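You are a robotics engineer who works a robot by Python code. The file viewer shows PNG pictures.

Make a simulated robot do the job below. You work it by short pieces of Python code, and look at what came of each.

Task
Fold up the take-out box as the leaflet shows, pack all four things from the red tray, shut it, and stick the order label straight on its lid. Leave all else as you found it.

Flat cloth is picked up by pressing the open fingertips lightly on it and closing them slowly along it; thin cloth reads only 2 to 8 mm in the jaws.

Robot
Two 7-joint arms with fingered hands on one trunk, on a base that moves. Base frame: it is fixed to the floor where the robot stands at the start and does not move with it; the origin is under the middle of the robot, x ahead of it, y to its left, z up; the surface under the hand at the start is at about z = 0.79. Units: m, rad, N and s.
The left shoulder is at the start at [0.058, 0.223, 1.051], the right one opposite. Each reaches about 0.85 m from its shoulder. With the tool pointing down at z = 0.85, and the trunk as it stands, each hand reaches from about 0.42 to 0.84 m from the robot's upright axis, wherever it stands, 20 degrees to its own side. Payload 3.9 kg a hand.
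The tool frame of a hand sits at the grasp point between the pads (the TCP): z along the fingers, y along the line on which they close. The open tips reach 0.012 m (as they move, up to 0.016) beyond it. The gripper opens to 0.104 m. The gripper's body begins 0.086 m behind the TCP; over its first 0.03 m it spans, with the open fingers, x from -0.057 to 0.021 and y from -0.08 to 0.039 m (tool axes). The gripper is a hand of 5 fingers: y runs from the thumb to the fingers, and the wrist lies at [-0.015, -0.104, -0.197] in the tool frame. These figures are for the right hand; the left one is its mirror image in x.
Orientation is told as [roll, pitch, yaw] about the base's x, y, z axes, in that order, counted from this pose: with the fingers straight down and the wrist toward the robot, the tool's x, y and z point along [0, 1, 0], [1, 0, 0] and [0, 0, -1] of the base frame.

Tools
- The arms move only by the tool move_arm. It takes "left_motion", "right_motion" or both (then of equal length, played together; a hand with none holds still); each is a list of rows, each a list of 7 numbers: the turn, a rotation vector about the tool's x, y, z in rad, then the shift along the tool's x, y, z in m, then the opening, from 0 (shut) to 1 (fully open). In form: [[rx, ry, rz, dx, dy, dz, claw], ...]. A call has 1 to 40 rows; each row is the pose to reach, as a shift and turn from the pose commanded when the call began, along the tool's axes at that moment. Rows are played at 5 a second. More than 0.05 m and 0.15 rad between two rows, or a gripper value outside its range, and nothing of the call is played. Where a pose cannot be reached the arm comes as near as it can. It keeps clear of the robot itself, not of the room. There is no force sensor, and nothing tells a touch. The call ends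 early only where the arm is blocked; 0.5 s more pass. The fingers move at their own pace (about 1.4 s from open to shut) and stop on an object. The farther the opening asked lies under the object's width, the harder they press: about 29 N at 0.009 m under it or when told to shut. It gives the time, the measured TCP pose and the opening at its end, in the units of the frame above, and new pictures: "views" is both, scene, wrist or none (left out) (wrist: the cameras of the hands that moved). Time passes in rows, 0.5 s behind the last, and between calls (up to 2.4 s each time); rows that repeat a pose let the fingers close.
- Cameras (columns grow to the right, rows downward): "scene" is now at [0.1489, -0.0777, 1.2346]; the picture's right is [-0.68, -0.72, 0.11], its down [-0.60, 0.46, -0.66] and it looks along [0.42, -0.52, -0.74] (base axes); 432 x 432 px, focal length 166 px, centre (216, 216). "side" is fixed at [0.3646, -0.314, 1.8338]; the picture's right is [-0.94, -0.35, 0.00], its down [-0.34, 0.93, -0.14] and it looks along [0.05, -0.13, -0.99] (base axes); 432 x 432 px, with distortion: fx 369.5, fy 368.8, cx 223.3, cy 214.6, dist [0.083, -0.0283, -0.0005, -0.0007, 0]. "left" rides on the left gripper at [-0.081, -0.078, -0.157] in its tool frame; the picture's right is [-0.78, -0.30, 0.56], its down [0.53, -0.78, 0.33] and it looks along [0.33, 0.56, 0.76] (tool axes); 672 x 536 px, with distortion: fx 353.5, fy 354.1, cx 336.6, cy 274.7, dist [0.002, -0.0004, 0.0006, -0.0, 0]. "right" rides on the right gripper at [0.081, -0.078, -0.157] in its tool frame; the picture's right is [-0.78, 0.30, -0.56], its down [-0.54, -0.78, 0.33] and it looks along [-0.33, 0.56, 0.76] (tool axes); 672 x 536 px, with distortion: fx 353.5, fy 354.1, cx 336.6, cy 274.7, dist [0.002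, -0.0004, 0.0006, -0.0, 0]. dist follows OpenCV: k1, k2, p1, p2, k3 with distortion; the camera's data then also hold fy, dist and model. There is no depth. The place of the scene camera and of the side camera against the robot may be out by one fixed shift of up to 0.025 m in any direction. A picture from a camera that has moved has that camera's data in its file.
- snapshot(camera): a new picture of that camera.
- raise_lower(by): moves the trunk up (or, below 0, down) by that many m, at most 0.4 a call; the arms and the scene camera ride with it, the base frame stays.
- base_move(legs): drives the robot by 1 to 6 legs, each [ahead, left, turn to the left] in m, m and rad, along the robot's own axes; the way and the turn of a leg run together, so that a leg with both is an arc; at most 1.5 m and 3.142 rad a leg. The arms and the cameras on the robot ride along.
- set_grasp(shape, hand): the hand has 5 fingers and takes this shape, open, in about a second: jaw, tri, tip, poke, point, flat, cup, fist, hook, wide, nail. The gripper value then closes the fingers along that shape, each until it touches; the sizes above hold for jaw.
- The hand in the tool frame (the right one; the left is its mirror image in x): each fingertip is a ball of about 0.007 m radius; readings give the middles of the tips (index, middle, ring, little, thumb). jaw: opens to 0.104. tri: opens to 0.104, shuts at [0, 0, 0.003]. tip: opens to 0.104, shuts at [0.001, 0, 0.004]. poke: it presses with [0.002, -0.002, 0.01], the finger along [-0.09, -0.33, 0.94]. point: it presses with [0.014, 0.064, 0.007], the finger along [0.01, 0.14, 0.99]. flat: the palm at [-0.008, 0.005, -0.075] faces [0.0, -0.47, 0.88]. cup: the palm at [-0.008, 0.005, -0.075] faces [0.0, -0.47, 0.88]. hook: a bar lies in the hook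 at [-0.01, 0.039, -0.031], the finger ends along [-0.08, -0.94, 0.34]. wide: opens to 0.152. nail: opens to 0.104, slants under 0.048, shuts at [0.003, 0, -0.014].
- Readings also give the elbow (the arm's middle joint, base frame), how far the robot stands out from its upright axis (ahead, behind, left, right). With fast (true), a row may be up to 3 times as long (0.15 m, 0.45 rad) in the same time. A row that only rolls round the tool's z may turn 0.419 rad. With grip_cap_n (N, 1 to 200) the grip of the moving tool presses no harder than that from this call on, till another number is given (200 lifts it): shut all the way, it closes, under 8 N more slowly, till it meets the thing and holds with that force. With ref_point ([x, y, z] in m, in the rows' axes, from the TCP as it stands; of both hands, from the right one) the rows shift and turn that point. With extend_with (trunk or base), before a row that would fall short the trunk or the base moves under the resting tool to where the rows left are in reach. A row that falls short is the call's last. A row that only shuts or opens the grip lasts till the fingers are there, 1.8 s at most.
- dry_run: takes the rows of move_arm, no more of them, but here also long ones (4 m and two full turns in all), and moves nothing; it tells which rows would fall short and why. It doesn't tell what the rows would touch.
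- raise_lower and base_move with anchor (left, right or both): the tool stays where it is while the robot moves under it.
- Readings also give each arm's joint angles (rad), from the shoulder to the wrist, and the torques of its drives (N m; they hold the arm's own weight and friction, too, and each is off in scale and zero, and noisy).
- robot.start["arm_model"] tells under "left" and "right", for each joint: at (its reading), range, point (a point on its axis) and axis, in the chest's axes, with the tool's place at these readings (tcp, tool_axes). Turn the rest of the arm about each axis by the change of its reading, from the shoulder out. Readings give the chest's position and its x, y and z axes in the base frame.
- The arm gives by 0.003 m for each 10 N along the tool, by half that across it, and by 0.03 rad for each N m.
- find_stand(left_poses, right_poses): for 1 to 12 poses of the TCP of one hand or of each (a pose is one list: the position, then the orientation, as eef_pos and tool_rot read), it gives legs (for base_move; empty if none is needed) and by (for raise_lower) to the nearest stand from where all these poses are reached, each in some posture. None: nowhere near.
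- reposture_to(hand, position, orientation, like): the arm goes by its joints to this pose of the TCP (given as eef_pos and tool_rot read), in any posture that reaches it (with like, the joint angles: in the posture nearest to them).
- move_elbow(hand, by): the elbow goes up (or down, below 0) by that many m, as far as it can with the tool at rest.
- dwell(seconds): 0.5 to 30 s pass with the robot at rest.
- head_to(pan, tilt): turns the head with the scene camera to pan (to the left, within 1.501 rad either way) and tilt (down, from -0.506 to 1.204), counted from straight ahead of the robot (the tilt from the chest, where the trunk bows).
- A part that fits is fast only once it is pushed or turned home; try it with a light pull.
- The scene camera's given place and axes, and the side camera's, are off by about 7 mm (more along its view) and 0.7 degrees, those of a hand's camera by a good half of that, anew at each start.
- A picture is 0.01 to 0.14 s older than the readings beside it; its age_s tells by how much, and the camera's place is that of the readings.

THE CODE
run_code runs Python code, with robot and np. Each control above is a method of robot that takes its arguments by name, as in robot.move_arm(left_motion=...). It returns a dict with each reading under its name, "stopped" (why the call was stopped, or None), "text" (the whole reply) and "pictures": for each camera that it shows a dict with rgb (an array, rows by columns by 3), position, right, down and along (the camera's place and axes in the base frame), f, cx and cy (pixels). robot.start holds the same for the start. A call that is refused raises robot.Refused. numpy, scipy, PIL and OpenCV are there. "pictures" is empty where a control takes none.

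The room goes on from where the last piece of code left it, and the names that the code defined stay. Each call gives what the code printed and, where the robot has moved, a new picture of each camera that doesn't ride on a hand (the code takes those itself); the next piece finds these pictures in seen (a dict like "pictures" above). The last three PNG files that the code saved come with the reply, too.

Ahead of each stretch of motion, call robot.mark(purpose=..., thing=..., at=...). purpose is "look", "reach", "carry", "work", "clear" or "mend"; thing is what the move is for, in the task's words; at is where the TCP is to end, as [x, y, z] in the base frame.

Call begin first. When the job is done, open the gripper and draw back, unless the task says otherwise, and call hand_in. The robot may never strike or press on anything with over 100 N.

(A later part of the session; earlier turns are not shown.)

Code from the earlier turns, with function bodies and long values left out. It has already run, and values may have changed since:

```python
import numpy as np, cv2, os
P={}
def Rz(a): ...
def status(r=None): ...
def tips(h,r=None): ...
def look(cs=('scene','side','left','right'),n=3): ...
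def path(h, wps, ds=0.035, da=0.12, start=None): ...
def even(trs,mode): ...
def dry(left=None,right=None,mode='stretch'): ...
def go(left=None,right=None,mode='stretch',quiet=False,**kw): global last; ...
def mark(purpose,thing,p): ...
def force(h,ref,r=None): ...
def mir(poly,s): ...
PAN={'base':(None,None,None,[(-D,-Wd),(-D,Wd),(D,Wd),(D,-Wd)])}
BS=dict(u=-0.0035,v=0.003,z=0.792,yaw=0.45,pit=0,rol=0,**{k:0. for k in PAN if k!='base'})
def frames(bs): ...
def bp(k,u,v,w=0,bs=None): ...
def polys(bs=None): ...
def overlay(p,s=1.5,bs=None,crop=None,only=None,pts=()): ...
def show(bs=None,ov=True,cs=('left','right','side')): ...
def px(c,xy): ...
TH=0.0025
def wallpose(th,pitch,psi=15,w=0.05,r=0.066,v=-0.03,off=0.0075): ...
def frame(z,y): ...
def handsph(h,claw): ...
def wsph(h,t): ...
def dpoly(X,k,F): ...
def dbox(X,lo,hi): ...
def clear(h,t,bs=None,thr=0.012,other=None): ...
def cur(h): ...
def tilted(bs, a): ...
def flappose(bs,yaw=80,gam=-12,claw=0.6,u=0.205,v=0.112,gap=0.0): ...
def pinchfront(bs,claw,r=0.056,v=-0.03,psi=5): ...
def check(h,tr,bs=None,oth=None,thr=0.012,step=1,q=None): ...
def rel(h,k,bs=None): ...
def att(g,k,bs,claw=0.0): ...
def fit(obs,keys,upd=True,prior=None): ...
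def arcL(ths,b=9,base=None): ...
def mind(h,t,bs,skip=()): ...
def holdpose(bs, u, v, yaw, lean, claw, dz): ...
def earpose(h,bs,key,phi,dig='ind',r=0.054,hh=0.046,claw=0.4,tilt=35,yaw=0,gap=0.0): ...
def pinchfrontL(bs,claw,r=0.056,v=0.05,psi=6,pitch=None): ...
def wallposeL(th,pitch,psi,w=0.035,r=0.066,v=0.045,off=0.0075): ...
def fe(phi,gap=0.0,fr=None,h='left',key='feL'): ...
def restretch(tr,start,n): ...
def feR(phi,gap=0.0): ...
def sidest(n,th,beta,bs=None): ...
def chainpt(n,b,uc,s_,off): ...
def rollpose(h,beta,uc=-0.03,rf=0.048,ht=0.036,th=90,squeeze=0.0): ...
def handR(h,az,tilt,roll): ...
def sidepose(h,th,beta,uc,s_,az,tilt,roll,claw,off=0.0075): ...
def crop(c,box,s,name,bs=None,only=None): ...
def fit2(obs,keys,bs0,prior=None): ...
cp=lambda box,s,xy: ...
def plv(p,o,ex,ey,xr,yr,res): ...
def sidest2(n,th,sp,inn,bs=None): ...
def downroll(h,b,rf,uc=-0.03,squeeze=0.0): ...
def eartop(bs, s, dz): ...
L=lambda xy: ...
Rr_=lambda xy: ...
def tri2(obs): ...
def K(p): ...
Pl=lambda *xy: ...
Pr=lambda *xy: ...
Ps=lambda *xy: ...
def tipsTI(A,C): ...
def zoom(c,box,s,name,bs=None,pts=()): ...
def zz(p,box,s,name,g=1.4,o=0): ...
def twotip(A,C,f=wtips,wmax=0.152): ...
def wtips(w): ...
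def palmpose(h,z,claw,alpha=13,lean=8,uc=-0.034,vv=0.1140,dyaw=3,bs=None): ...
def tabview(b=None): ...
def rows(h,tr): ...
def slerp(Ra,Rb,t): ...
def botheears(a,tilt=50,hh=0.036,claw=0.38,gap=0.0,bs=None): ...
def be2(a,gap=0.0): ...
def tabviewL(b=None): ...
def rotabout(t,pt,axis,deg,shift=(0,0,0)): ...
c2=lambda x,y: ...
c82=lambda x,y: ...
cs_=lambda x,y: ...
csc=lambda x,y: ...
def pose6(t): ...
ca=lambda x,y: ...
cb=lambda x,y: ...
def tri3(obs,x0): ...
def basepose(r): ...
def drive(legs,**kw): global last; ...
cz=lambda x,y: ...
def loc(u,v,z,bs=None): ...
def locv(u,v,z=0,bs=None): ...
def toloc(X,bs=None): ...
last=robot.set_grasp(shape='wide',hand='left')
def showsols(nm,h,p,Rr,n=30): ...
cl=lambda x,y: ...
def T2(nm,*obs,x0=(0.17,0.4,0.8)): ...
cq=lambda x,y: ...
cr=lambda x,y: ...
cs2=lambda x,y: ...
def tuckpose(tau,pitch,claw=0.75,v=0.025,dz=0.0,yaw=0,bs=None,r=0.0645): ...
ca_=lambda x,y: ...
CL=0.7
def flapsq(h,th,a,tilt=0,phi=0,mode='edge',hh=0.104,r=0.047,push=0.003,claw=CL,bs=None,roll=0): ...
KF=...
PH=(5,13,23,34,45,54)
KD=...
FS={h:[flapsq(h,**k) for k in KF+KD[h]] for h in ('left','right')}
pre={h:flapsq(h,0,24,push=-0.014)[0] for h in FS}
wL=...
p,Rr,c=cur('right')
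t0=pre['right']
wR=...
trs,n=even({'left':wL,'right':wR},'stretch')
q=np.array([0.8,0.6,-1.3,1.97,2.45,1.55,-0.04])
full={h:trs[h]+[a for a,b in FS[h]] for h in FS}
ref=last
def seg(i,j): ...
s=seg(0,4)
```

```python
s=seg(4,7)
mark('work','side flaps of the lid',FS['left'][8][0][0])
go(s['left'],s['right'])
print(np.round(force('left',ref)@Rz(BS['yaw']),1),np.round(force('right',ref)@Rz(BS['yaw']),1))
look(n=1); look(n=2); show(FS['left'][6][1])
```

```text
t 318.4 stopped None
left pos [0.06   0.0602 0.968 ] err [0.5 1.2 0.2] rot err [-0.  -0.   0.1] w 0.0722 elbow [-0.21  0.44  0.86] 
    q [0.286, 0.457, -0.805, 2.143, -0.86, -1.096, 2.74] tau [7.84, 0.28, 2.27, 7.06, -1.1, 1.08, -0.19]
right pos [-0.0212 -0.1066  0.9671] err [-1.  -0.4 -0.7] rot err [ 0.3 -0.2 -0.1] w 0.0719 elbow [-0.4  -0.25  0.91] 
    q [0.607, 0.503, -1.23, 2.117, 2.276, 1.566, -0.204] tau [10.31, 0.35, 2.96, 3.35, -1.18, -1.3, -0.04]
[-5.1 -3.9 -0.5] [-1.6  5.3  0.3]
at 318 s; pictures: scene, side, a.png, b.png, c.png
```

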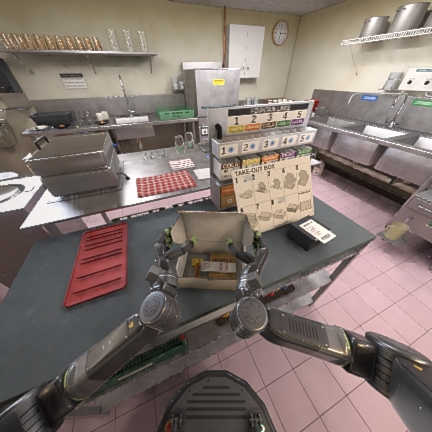

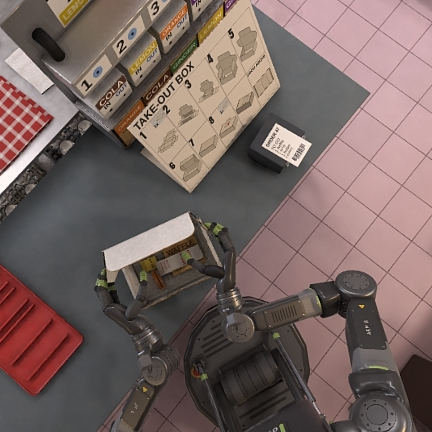

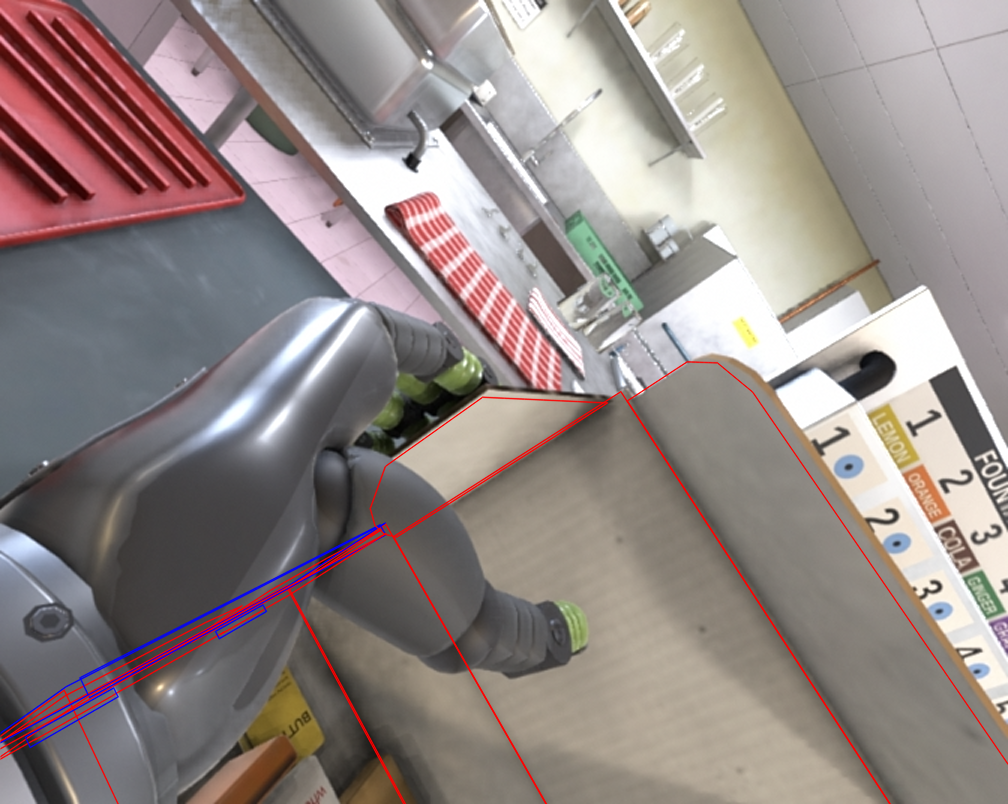

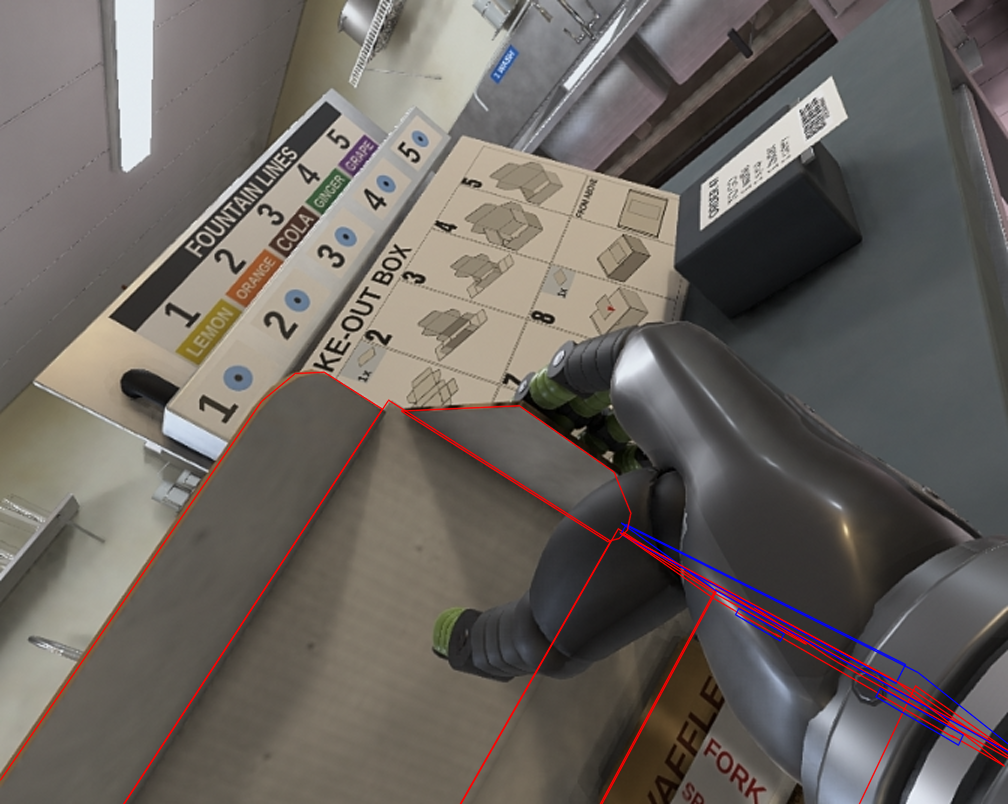

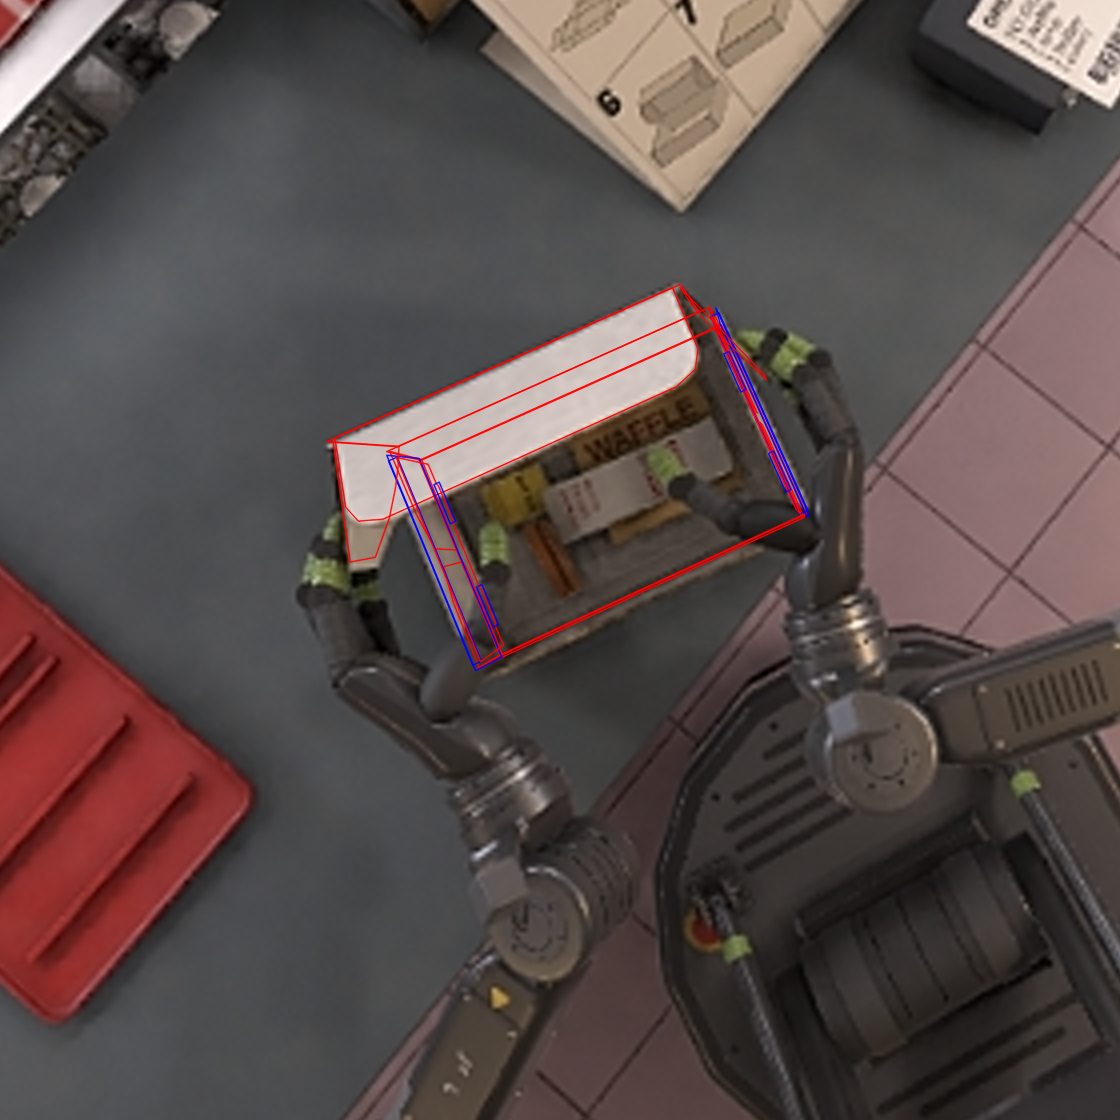

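```python
s=seg(7,10)
r=dry(s['left'],s['right'])
mark('work','side flaps of the lid',FS['left'][9][0][0])
go(s['left'],s['right'])
print(np.round(force('left',ref)@Rz(BS['yaw']),1),np.round(force('right',ref)@Rz(BS['yaw']),1))
look(n=1); look(n=3); show(FS['left'][9][1])
```

```text
7 rows: every row is in reach
left fingertips at the last pose, as now bent (base frame): [[0.59, -0.206, 0.969], [0.593, -0.201, 0.953], [0.595, -0.193, 0.939], [0.602, -0.176, 0.928], [0.508, -0.177, 0.964]]
right fingertips at the last pose, as now bent (base frame): [[0.431, -0.363, 0.969], [0.428, -0.369, 0.953], [0.421, -0.374, 0.938], [0.406, -0.382, 0.928], [0.403, -0.284, 0.946]]
t 320.6 stopped None
left pos [0.034  0.0791 0.9652] err [1.1 2.4 0.8] rot err [0.1 0.1 0.1] w 0.0721 elbow [-0.14  0.56  0.99] 
    q [0.545, 1.004, -0.878, 2.271, -0.007, -0.661, 2.429] tau [8.49, 5.11, 4.36, 5.62, -0.59, 0.96, -0.28]
right pos [-0.0519 -0.0996  0.9554] err [-2.2 -1.5 -0. ] rot err [-0.   0.1 -0.2] w 0.0714 elbow [-0.48 -0.35  0.99] 
    q [0.695, 0.967, -1.272, 2.279, 2.498, 0.902, -0.307] tau [8.94, 4.81, 4.23, 3.17, -1.1, -0.59, -0.1]
[-3.7 -0.1 -1. ] [-3.8 -0.8 -0.9]
at 321 s; pictures: scene, side, a.png, b.png, c.png
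```

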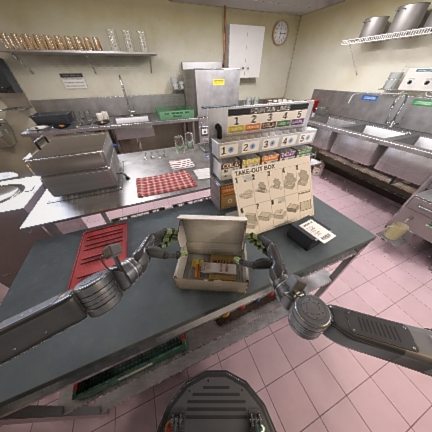

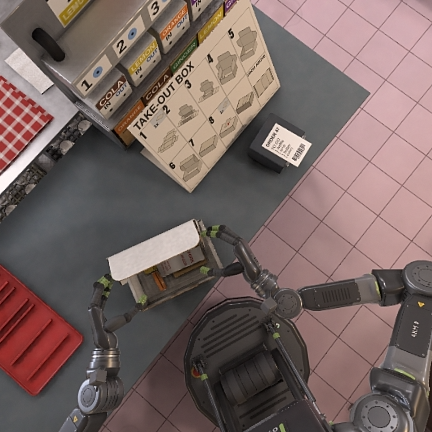

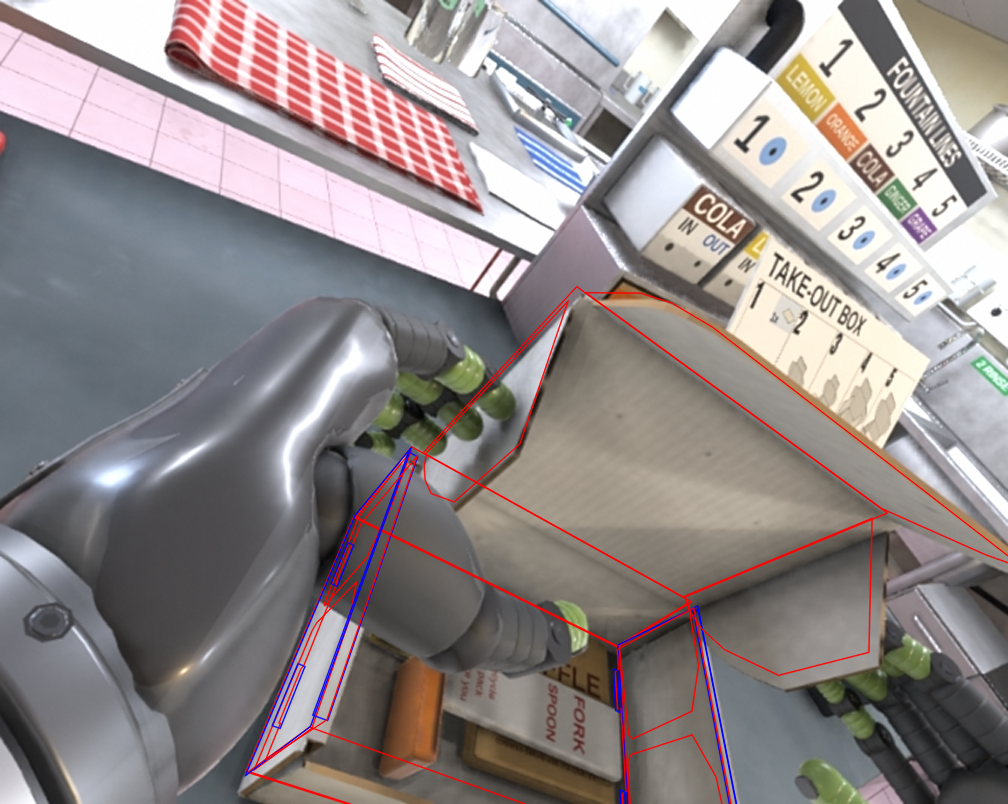

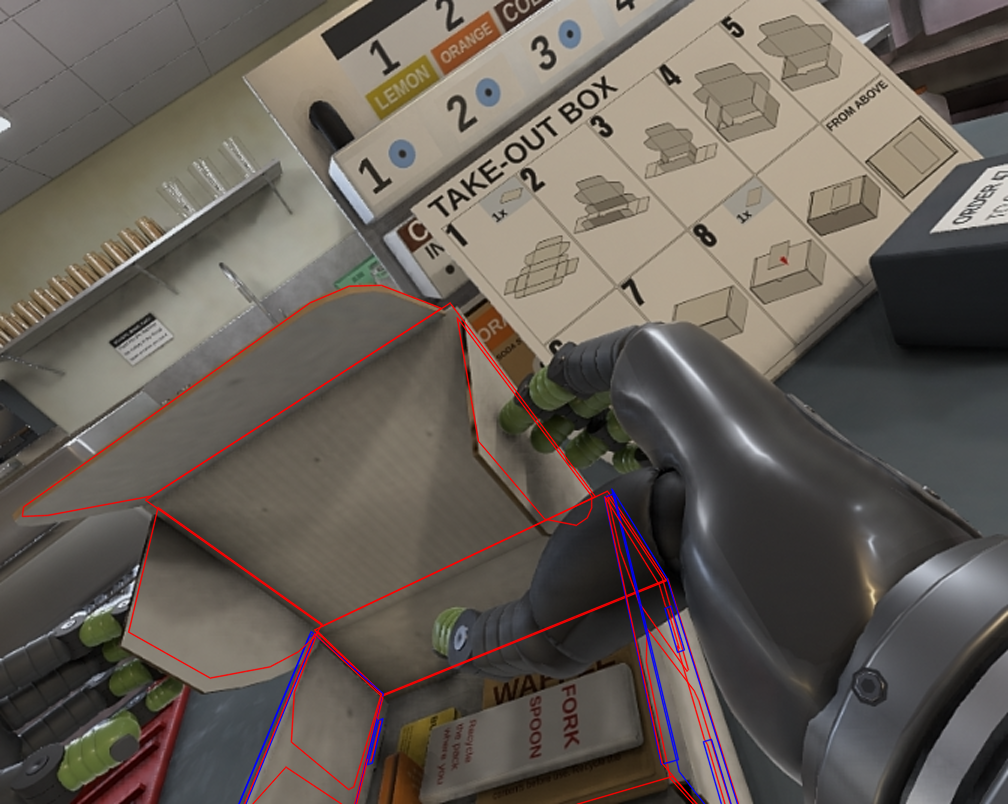

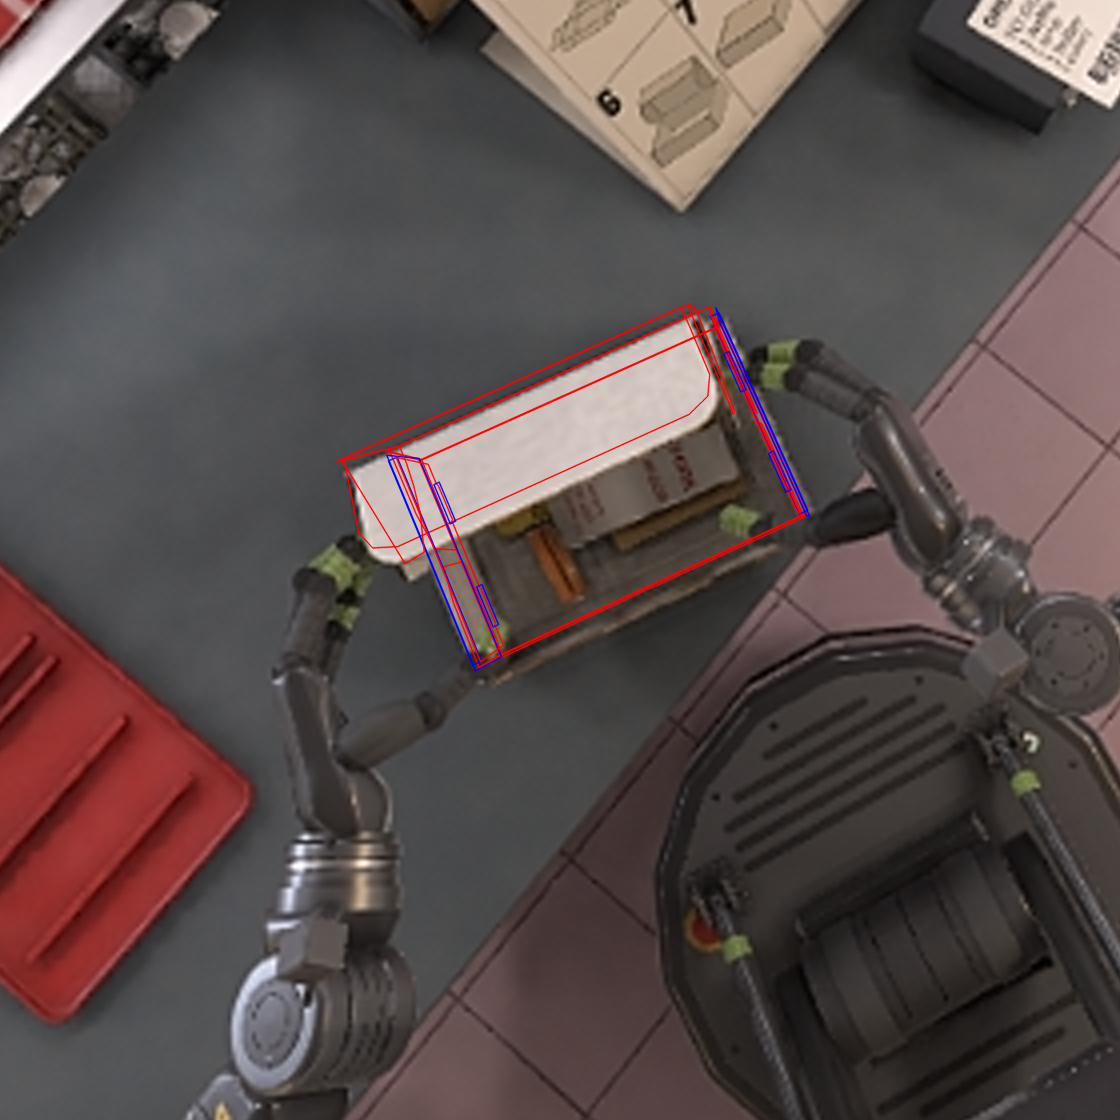

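```python
import inspect
look(n=1); look(n=3)
b=dict(BS,flL=90,flR=90,lid=9)
show(b,True)
status()
for h in FS:
    for i in range(8,15):
        print(h,i,np.round(FS[h][i][0][0],4),np.round(toloc(FS[h][i][0][0]),4),FS[h][i][0][2],FS[h][i][1]['lid'],FS[h][i][1]['flL'])
print(PAN)
```

```text
t 320.6 stopped None
left pos [0.034  0.0791 0.9652] err [1.1 2.4 0.8] rot err [0.1 0.1 0.1] w 0.0721 elbow [-0.14  0.56  0.99] 
    q [0.545, 1.004, -0.878, 2.271, -0.007, -0.661, 2.429] tau [8.49, 5.11, 4.36, 5.62, -0.59, 0.96, -0.28]
right pos [-0.0519 -0.0996  0.9554] err [-2.2 -1.5 -0. ] rot err [-0.   0.1 -0.2] w 0.0714 elbow [-0.48 -0.35  0.99] 
    q [0.695, 0.967, -1.272, 2.279, 2.498, 0.902, -0.307] tau [8.94, 4.81, 4.23, 3.17, -1.1, -0.59, -0.1]
left 8 [0.0413 0.063  0.9684] [-0.0067  0.0874  0.9684] 0.7 4 92
left 9 [0.0329 0.0767 0.9644] [-0.0201  0.0961  0.9644] 0.7 9 92
left 10 [0.0228 0.0919 0.9562] [-0.0358  0.1054  0.9562] 0.7 17 92
left 11 [0.0129 0.1058 0.9434] [-0.0508  0.1135  0.9434] 0.7 27 92
left 12 [0.0037 0.1156 0.9266] [-0.0633  0.1185  0.9266] 0.7 38 92
left 13 [-0.0037  0.1211  0.9076] [-0.0724  0.1202  0.9076] 0.7 49 92
left 14 [-0.0079  0.1232  0.8909] [-0.0771  0.1203  0.8909] 0.7 58 92
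right 8 [-0.0348 -0.0944  0.9684] [-0.0067 -0.0874  0.9684] 0.7 4 92
right 9 [-0.0498 -0.0982  0.9554] [-0.0185 -0.0973  0.9554] 0.7 9 92
right 10 [-0.0658 -0.1038  0.9381] [-0.0305 -0.1093  0.9381] 0.7 17 92
right 11 [-0.0785 -0.1106  0.9177] [-0.039  -0.121   0.9177] 0.7 27 92
right 12 [-0.0857 -0.1164  0.8956] [-0.043  -0.1293  0.8956] 0.7 38 92
right 13 [-0.0877 -0.1225  0.8743] [-0.0421 -0.1357  0.8743] 0.7 49 92
right 14 [-0.0842 -0.128   0.8573] [-0.0365 -0.1392  0.8573] 0.7 58 92
{'base': (None, None, None, [(-0.074, -0.1165), (-0.074, 0.1165), (0.074, 0.1165), (0.074, -0.1165)]), 'front': ('base', (-0.074, 0), (0, 1, 0), [(-0.074, -0.1153), (-0.1515, -0.1153), (-0.1515, -0.0095), (-0.148, -0.009), (-0.1435, -0.0055), (-0.1417, 0), (-0.1435, 0.0055), (-0.148, 0.009), (-0.1515, 0.0095), (-0.1515, 0.1153), (-0.074, 0.1153)]), 'back': ('base', (0.074, 0), (0, -1, 0), [(0.074, -0.1153), (0.1522, -0.1153), (0.1522, 0.1153), (0.074, 0.1153)]), 'lid': ('back', (0.1525, 0), (0, -1, 0), [(0.1525, -0.1074), (0.2955, -0.1074), (0.2955, 0.1074), (0.1525, 0.1074)]), 'tuck': ('lid', (0.296, 0), (0, -1, 0), [(0.296, -0.1025), (0.348, -0.1025), (0.361, -0.097), (0.367, -0.084), (0.367, 0.084), (0.361, 0.097), (0.348, 0.1025), (0.296, 0.1025)]), 'beL': ('back', (0, 0.1145), (1, 0, 0), [(0.0775, 0.1153), (0.0775, 0.181), (0.081, 0.1843), (0.1343, 0.1843), (0.1468, 0.16), (0.15, 0.1153)]), 'feL': ('front', (0, 0.1145), (1, 0, 0), [(-0.0775, 0.1153), (-0.0775, 0.181), (-0.081, 0.1843), (-0.1343, 0.1843), (-0.1468, 0.16), (-0.15, 0.1153)]), 'soL': ('base', (0, 0.1165), (1, 0, 0), [(-0.0753, 0.1165), (-0.0753, 0.1965), (0.0753, 0.1965), (0.0753, 0.1165)]), 'spL': ('soL', (0, 0.1965), (1, 0, 0), [(-0.0715, 0.1965), (-0.0715, 0.2025), (0.0715, 0.2025), (0.0715, 0.1965)]), 'inL': ('spL',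 (0, 0.2025), (1, 0, 0), [(-0.0715, 0.2025), (-0.0684, 0.2785), (-0.053, 0.2785), (-0.052, 0.282), (-0.026, 0.282), (-0.025, 0.2785), (0.025, 0.2785), (0.026, 0.282), (0.052, 0.282), (0.053, 0.2785), (0.0684, 0.2785), (0.0715, 0.2025)]), 'flL': ('lid', (0, 0.1065), (1, 0, 0), [(0.1545, 0.1074), (0.158, 0.12), (0.167, 0.135), (0.183, 0.153), (0.2157, 0.1755), (0.265, 0.1755), (0.288, 0.1074)]), 'beR': ('back', (0, -0.1145), (-1, 0, 0), [(0.0775, -0.1153), (0.0775, -0.181), (0.081, -0.1843), (0.1343, -0.1843), (0.1468, -0.16), (0.15, -0.1153)]), 'feR': ('front', (0, -0.1145), (-1, 0, 0), [(-0.0775, -0.1153), (-0.0775, -0.181), (-0.081, -0.1843), (-0.1343, -0.1843), (-0.1468, -0.16), (-0.15, -0.1153)]), 'soR': ('base', (0, -0.1165), (-1, 0, 0), [(-0.0753, -0.1165), (-0.0753, -0.1965), (0.0753, -0.1965), (0.0753, -0.1165)]), 'spR': ('soR', (0, -0.1965), (-1, 0, 0), [(-0.0715, -0.1965), (-0.0715, -0.2025), (0.0715, -0.2025), (0.0715, -0.1965)]), 'inR': ('spR', (0, -0.2025), (-1, 0, 0), [(-0.0715, -0.2025), (-0.0684, -0.2785), (-0.053, -0.2785), (-0.052, -0.282), (-0.026, -0.282), (-0.025, -0.2785), (0.025, -0.2785), (0.026, -0.282), (0.052, -0.282), (0.053, -0.2785), (0.0684, -0.2785), (0.0715, -0.2025)]), 'flR': ('lid', (0, -0.1065), (-1, 0, 0), [(0.1545, -0.1074), (0.158, -0.12), (0.167, -0.135), (0.183, -0.153), (0.2157, -0.1755), (0.265, -0.1755), (0.288, -0.1074)])}
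at 321 s; pictures: a.png, b.png, c.png
```

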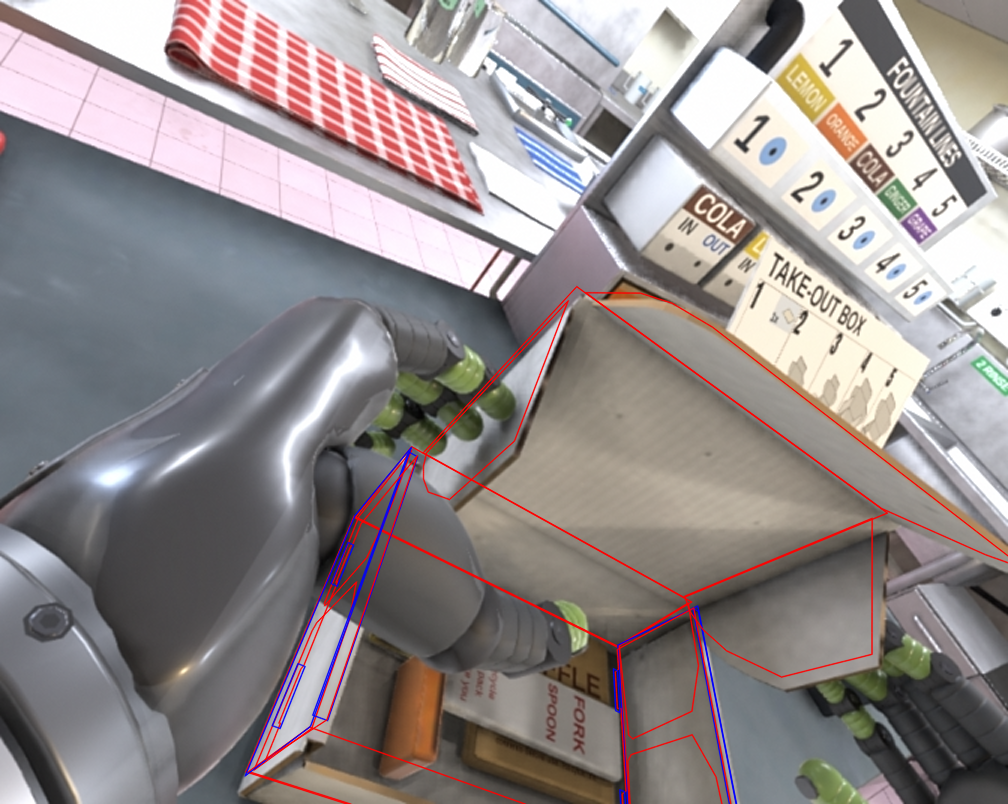

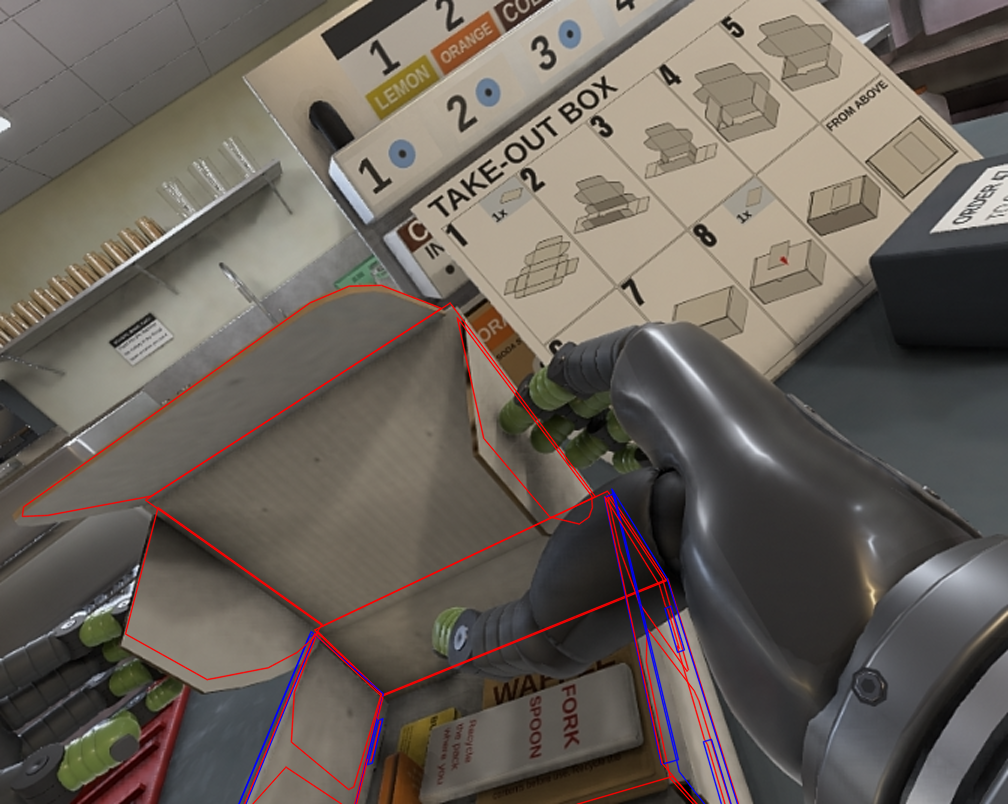

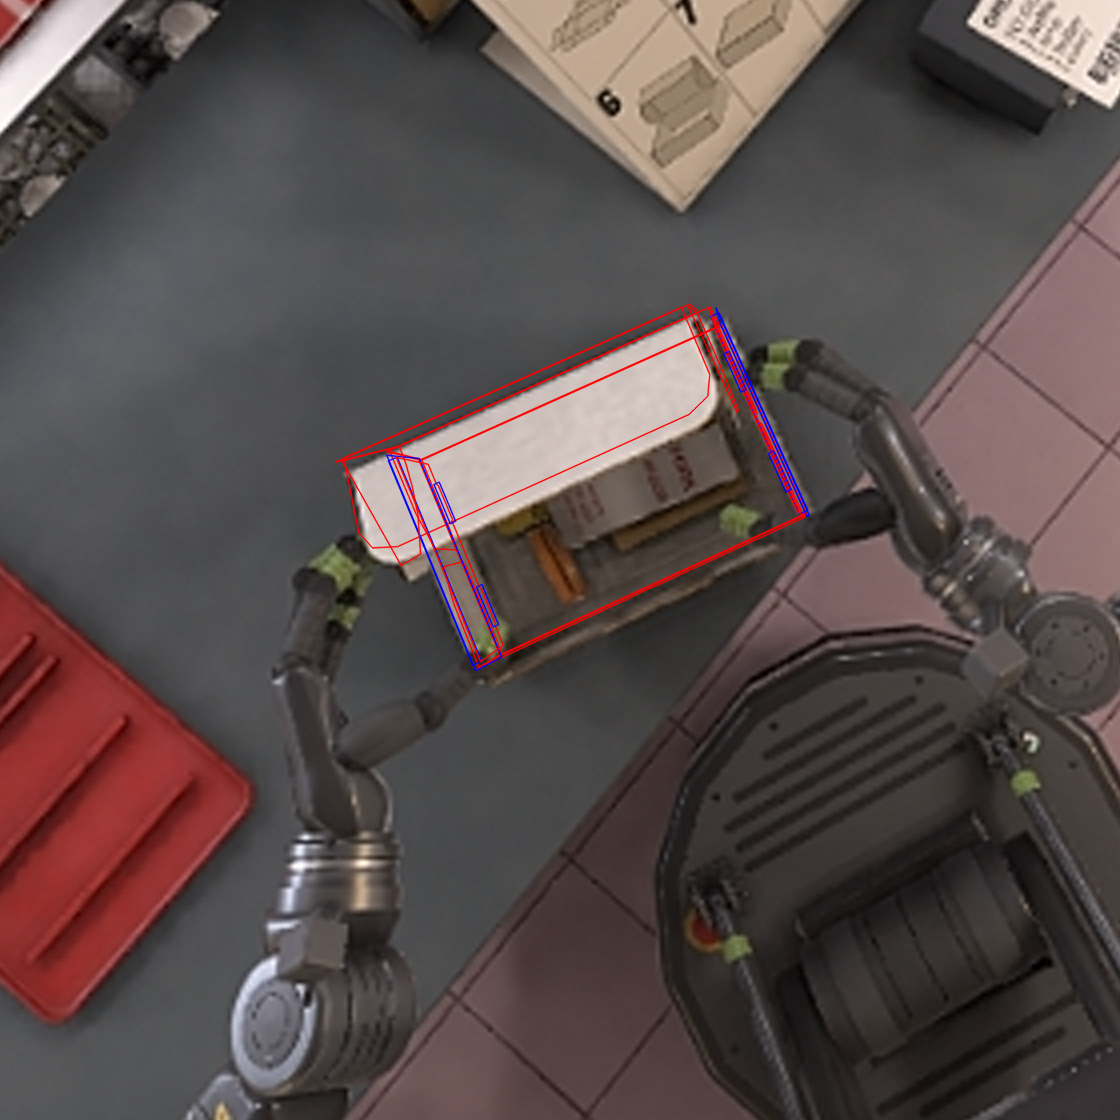

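```python
show(b,False)
```

```text
at 321 s; pictures: a.png, b.png, c.png
```

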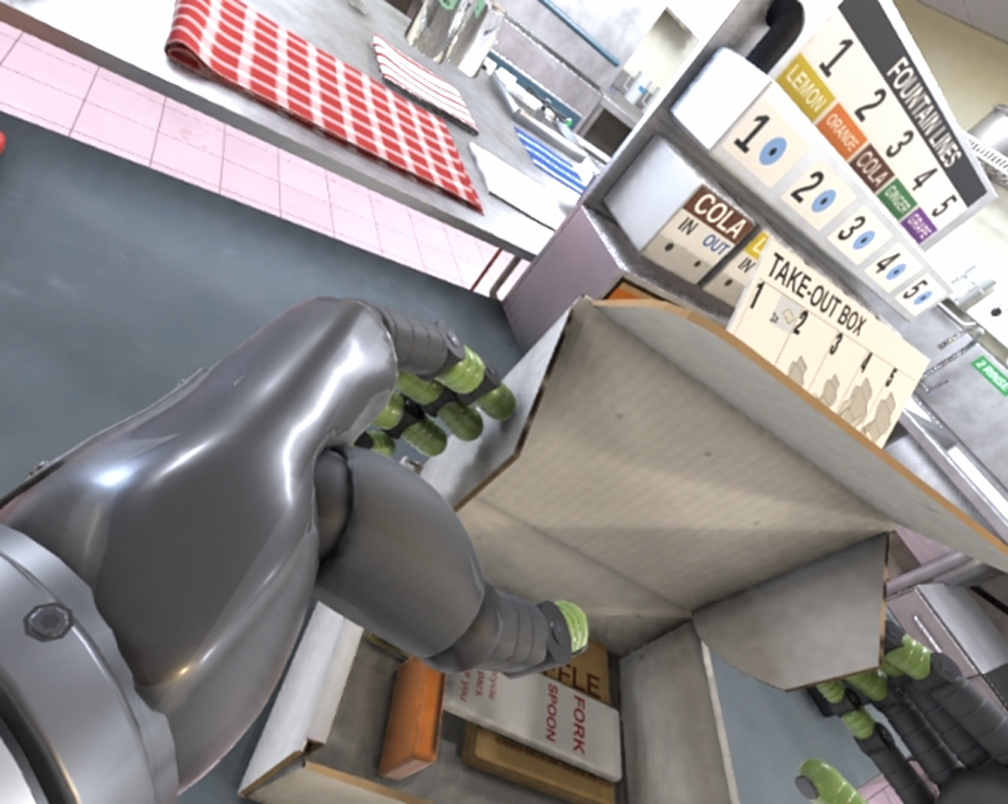

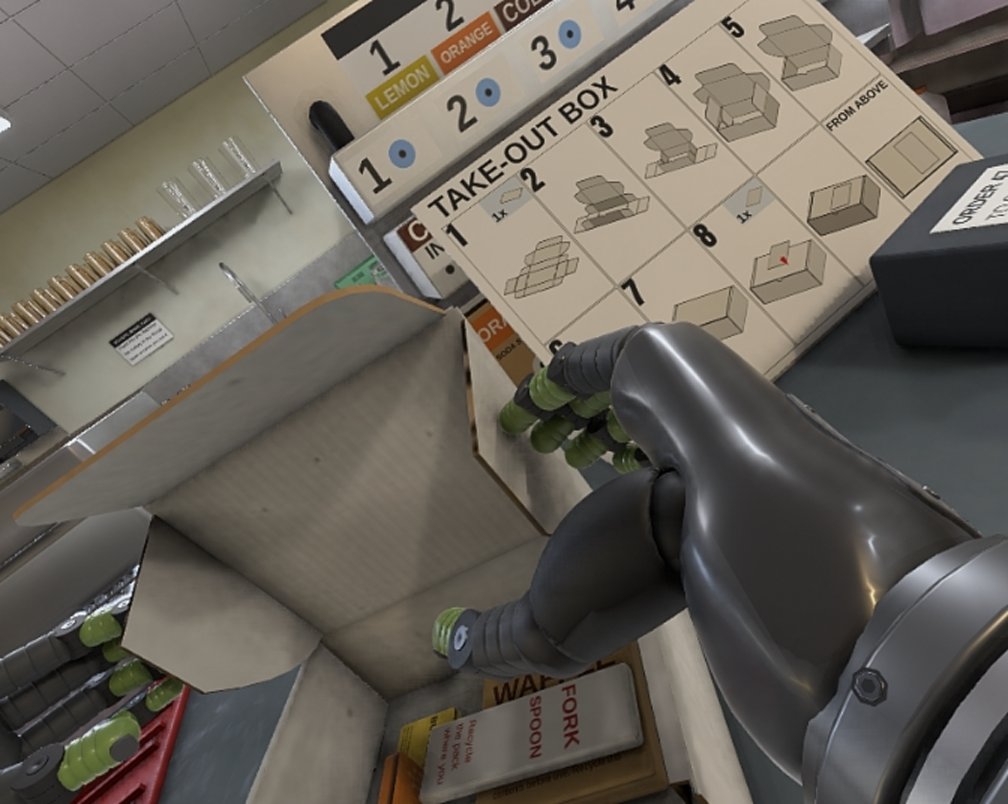

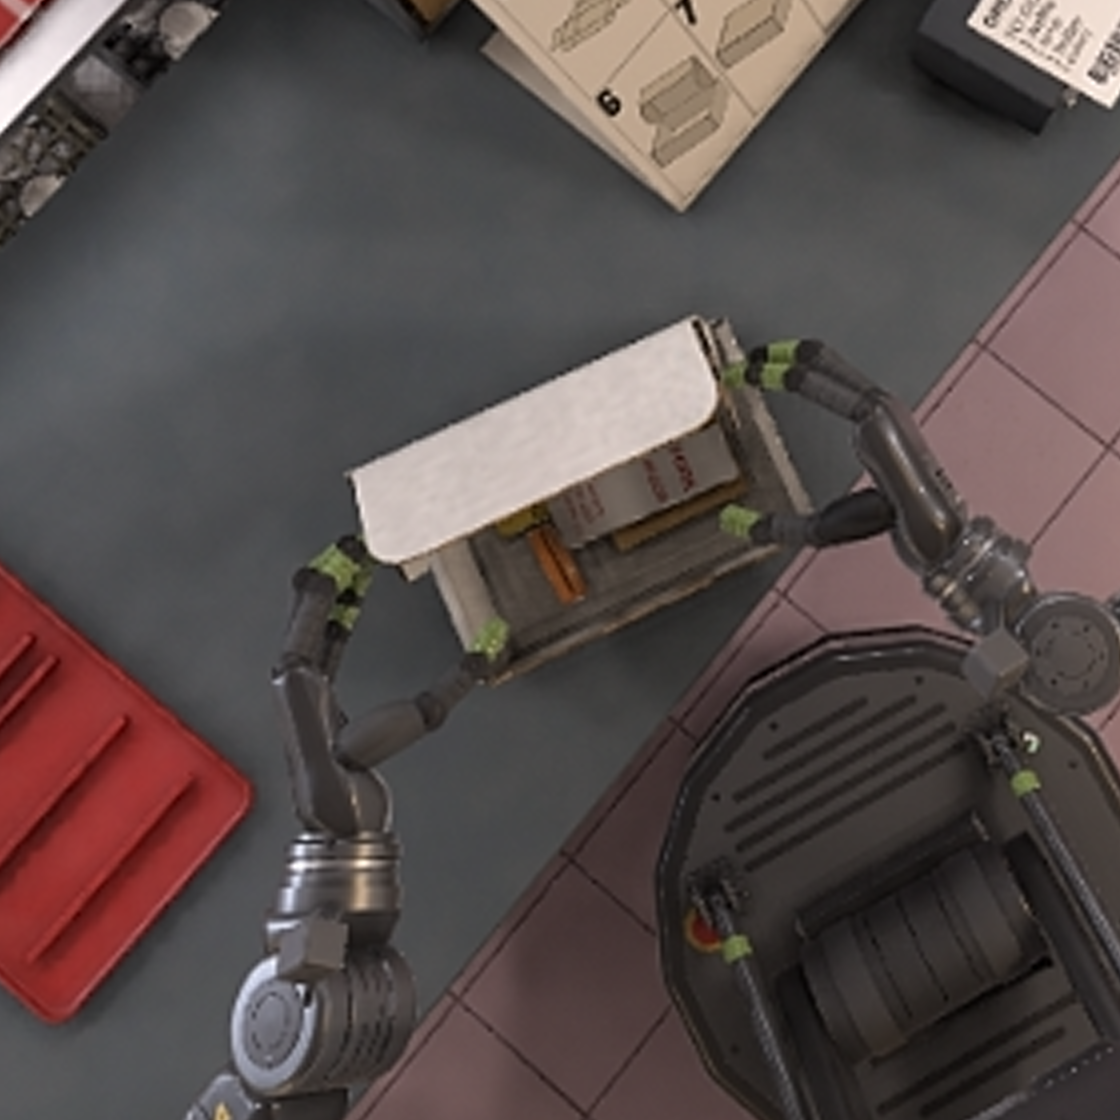

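```python
obs=[('left','lid',(0.1525,-0.1074,0),Pl(692,611)),('left','lid',(0.2955,-0.1074,0),Pl(892,531)),('left','lid',(0.2955,0.1074,-TH),Pl(582,296)),
('left','flR',(0.265,-0.1755,0),Pl(880,668)),('left','flR',(0.2157,-0.1755,0),Pl(787,689)),('left','flL',(0.265,0.1755,-TH/2),Pl(519,455)),
('right','lid',(0.1525,0.1074,0),Pr(323,638)),('right','lid',(0.2955,0.1074,0),Pr(147,508)),('right','lid',(0.2955,-0.1074,-TH),Pr(457,308)),
('right','flL',(0.265,0.1755,0),Pr(121,645)),('right','flL',(0.2157,0.1755,0),Pr(204,693)),('right','flR',(0.265,-0.1755,-TH/2),Pr(474,454)),('right','flR',(0.2157,-0.1755,-TH/2),Pr(543,534)),
('side','front',(-0.1515,0.1153,-TH),Ps(492,685)),('side','lid',(0.2955,0.1074,-TH),Ps(350,472)),('side','lid',(0.2955,-0.1074,-TH),Ps(697,316)),('side','soR',(0.0753,-0.1965,-TH),Ps(729,319))]
b2=fit2(obs,['u','v','yaw','lid','flL','flR','back'],b,prior={'back':(88,1.5)})
show(b2,True)
for h in ['left','right']: print(h,np.round(toloc(tips(h),b2),4))
```

```text
{'u': -0.0034, 'v': -0.0157, 'yaw': -26.2, 'lid': 10.4, 'flL': 90.8, 'flR': 95.5, 'back': 84.8} res [-1.8  1.1  4.3 -1.7  0.6 -0.4 -2.3  0.7 -2.6  2.   0.1  1.4 -0.7 -2.2 -4.  -1.9 -2.  -3.6 -1.9 -1.  -1.1 -1.5  0.5 -1.   0.7 -0.6 -1.   0.7 -1.5 -1.3  0.5 -1.2  0.7  0.8 -2.1]
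left [[ 0.0325  0.117   0.9706]
 [ 0.0303  0.1228  0.9537]
 [ 0.0264  0.1301  0.9387]
 [ 0.0199  0.1475  0.9286]
 [-0.0452  0.0775  0.9637]]
right [[ 0.0327 -0.1106  0.968 ]
 [ 0.0336 -0.1154  0.9522]
 [ 0.0329 -0.1253  0.9375]
 [ 0.0288 -0.1411  0.9273]
 [-0.0438 -0.0746  0.9456]]
at 321 s; pictures: a.png, b.png, c.png
```

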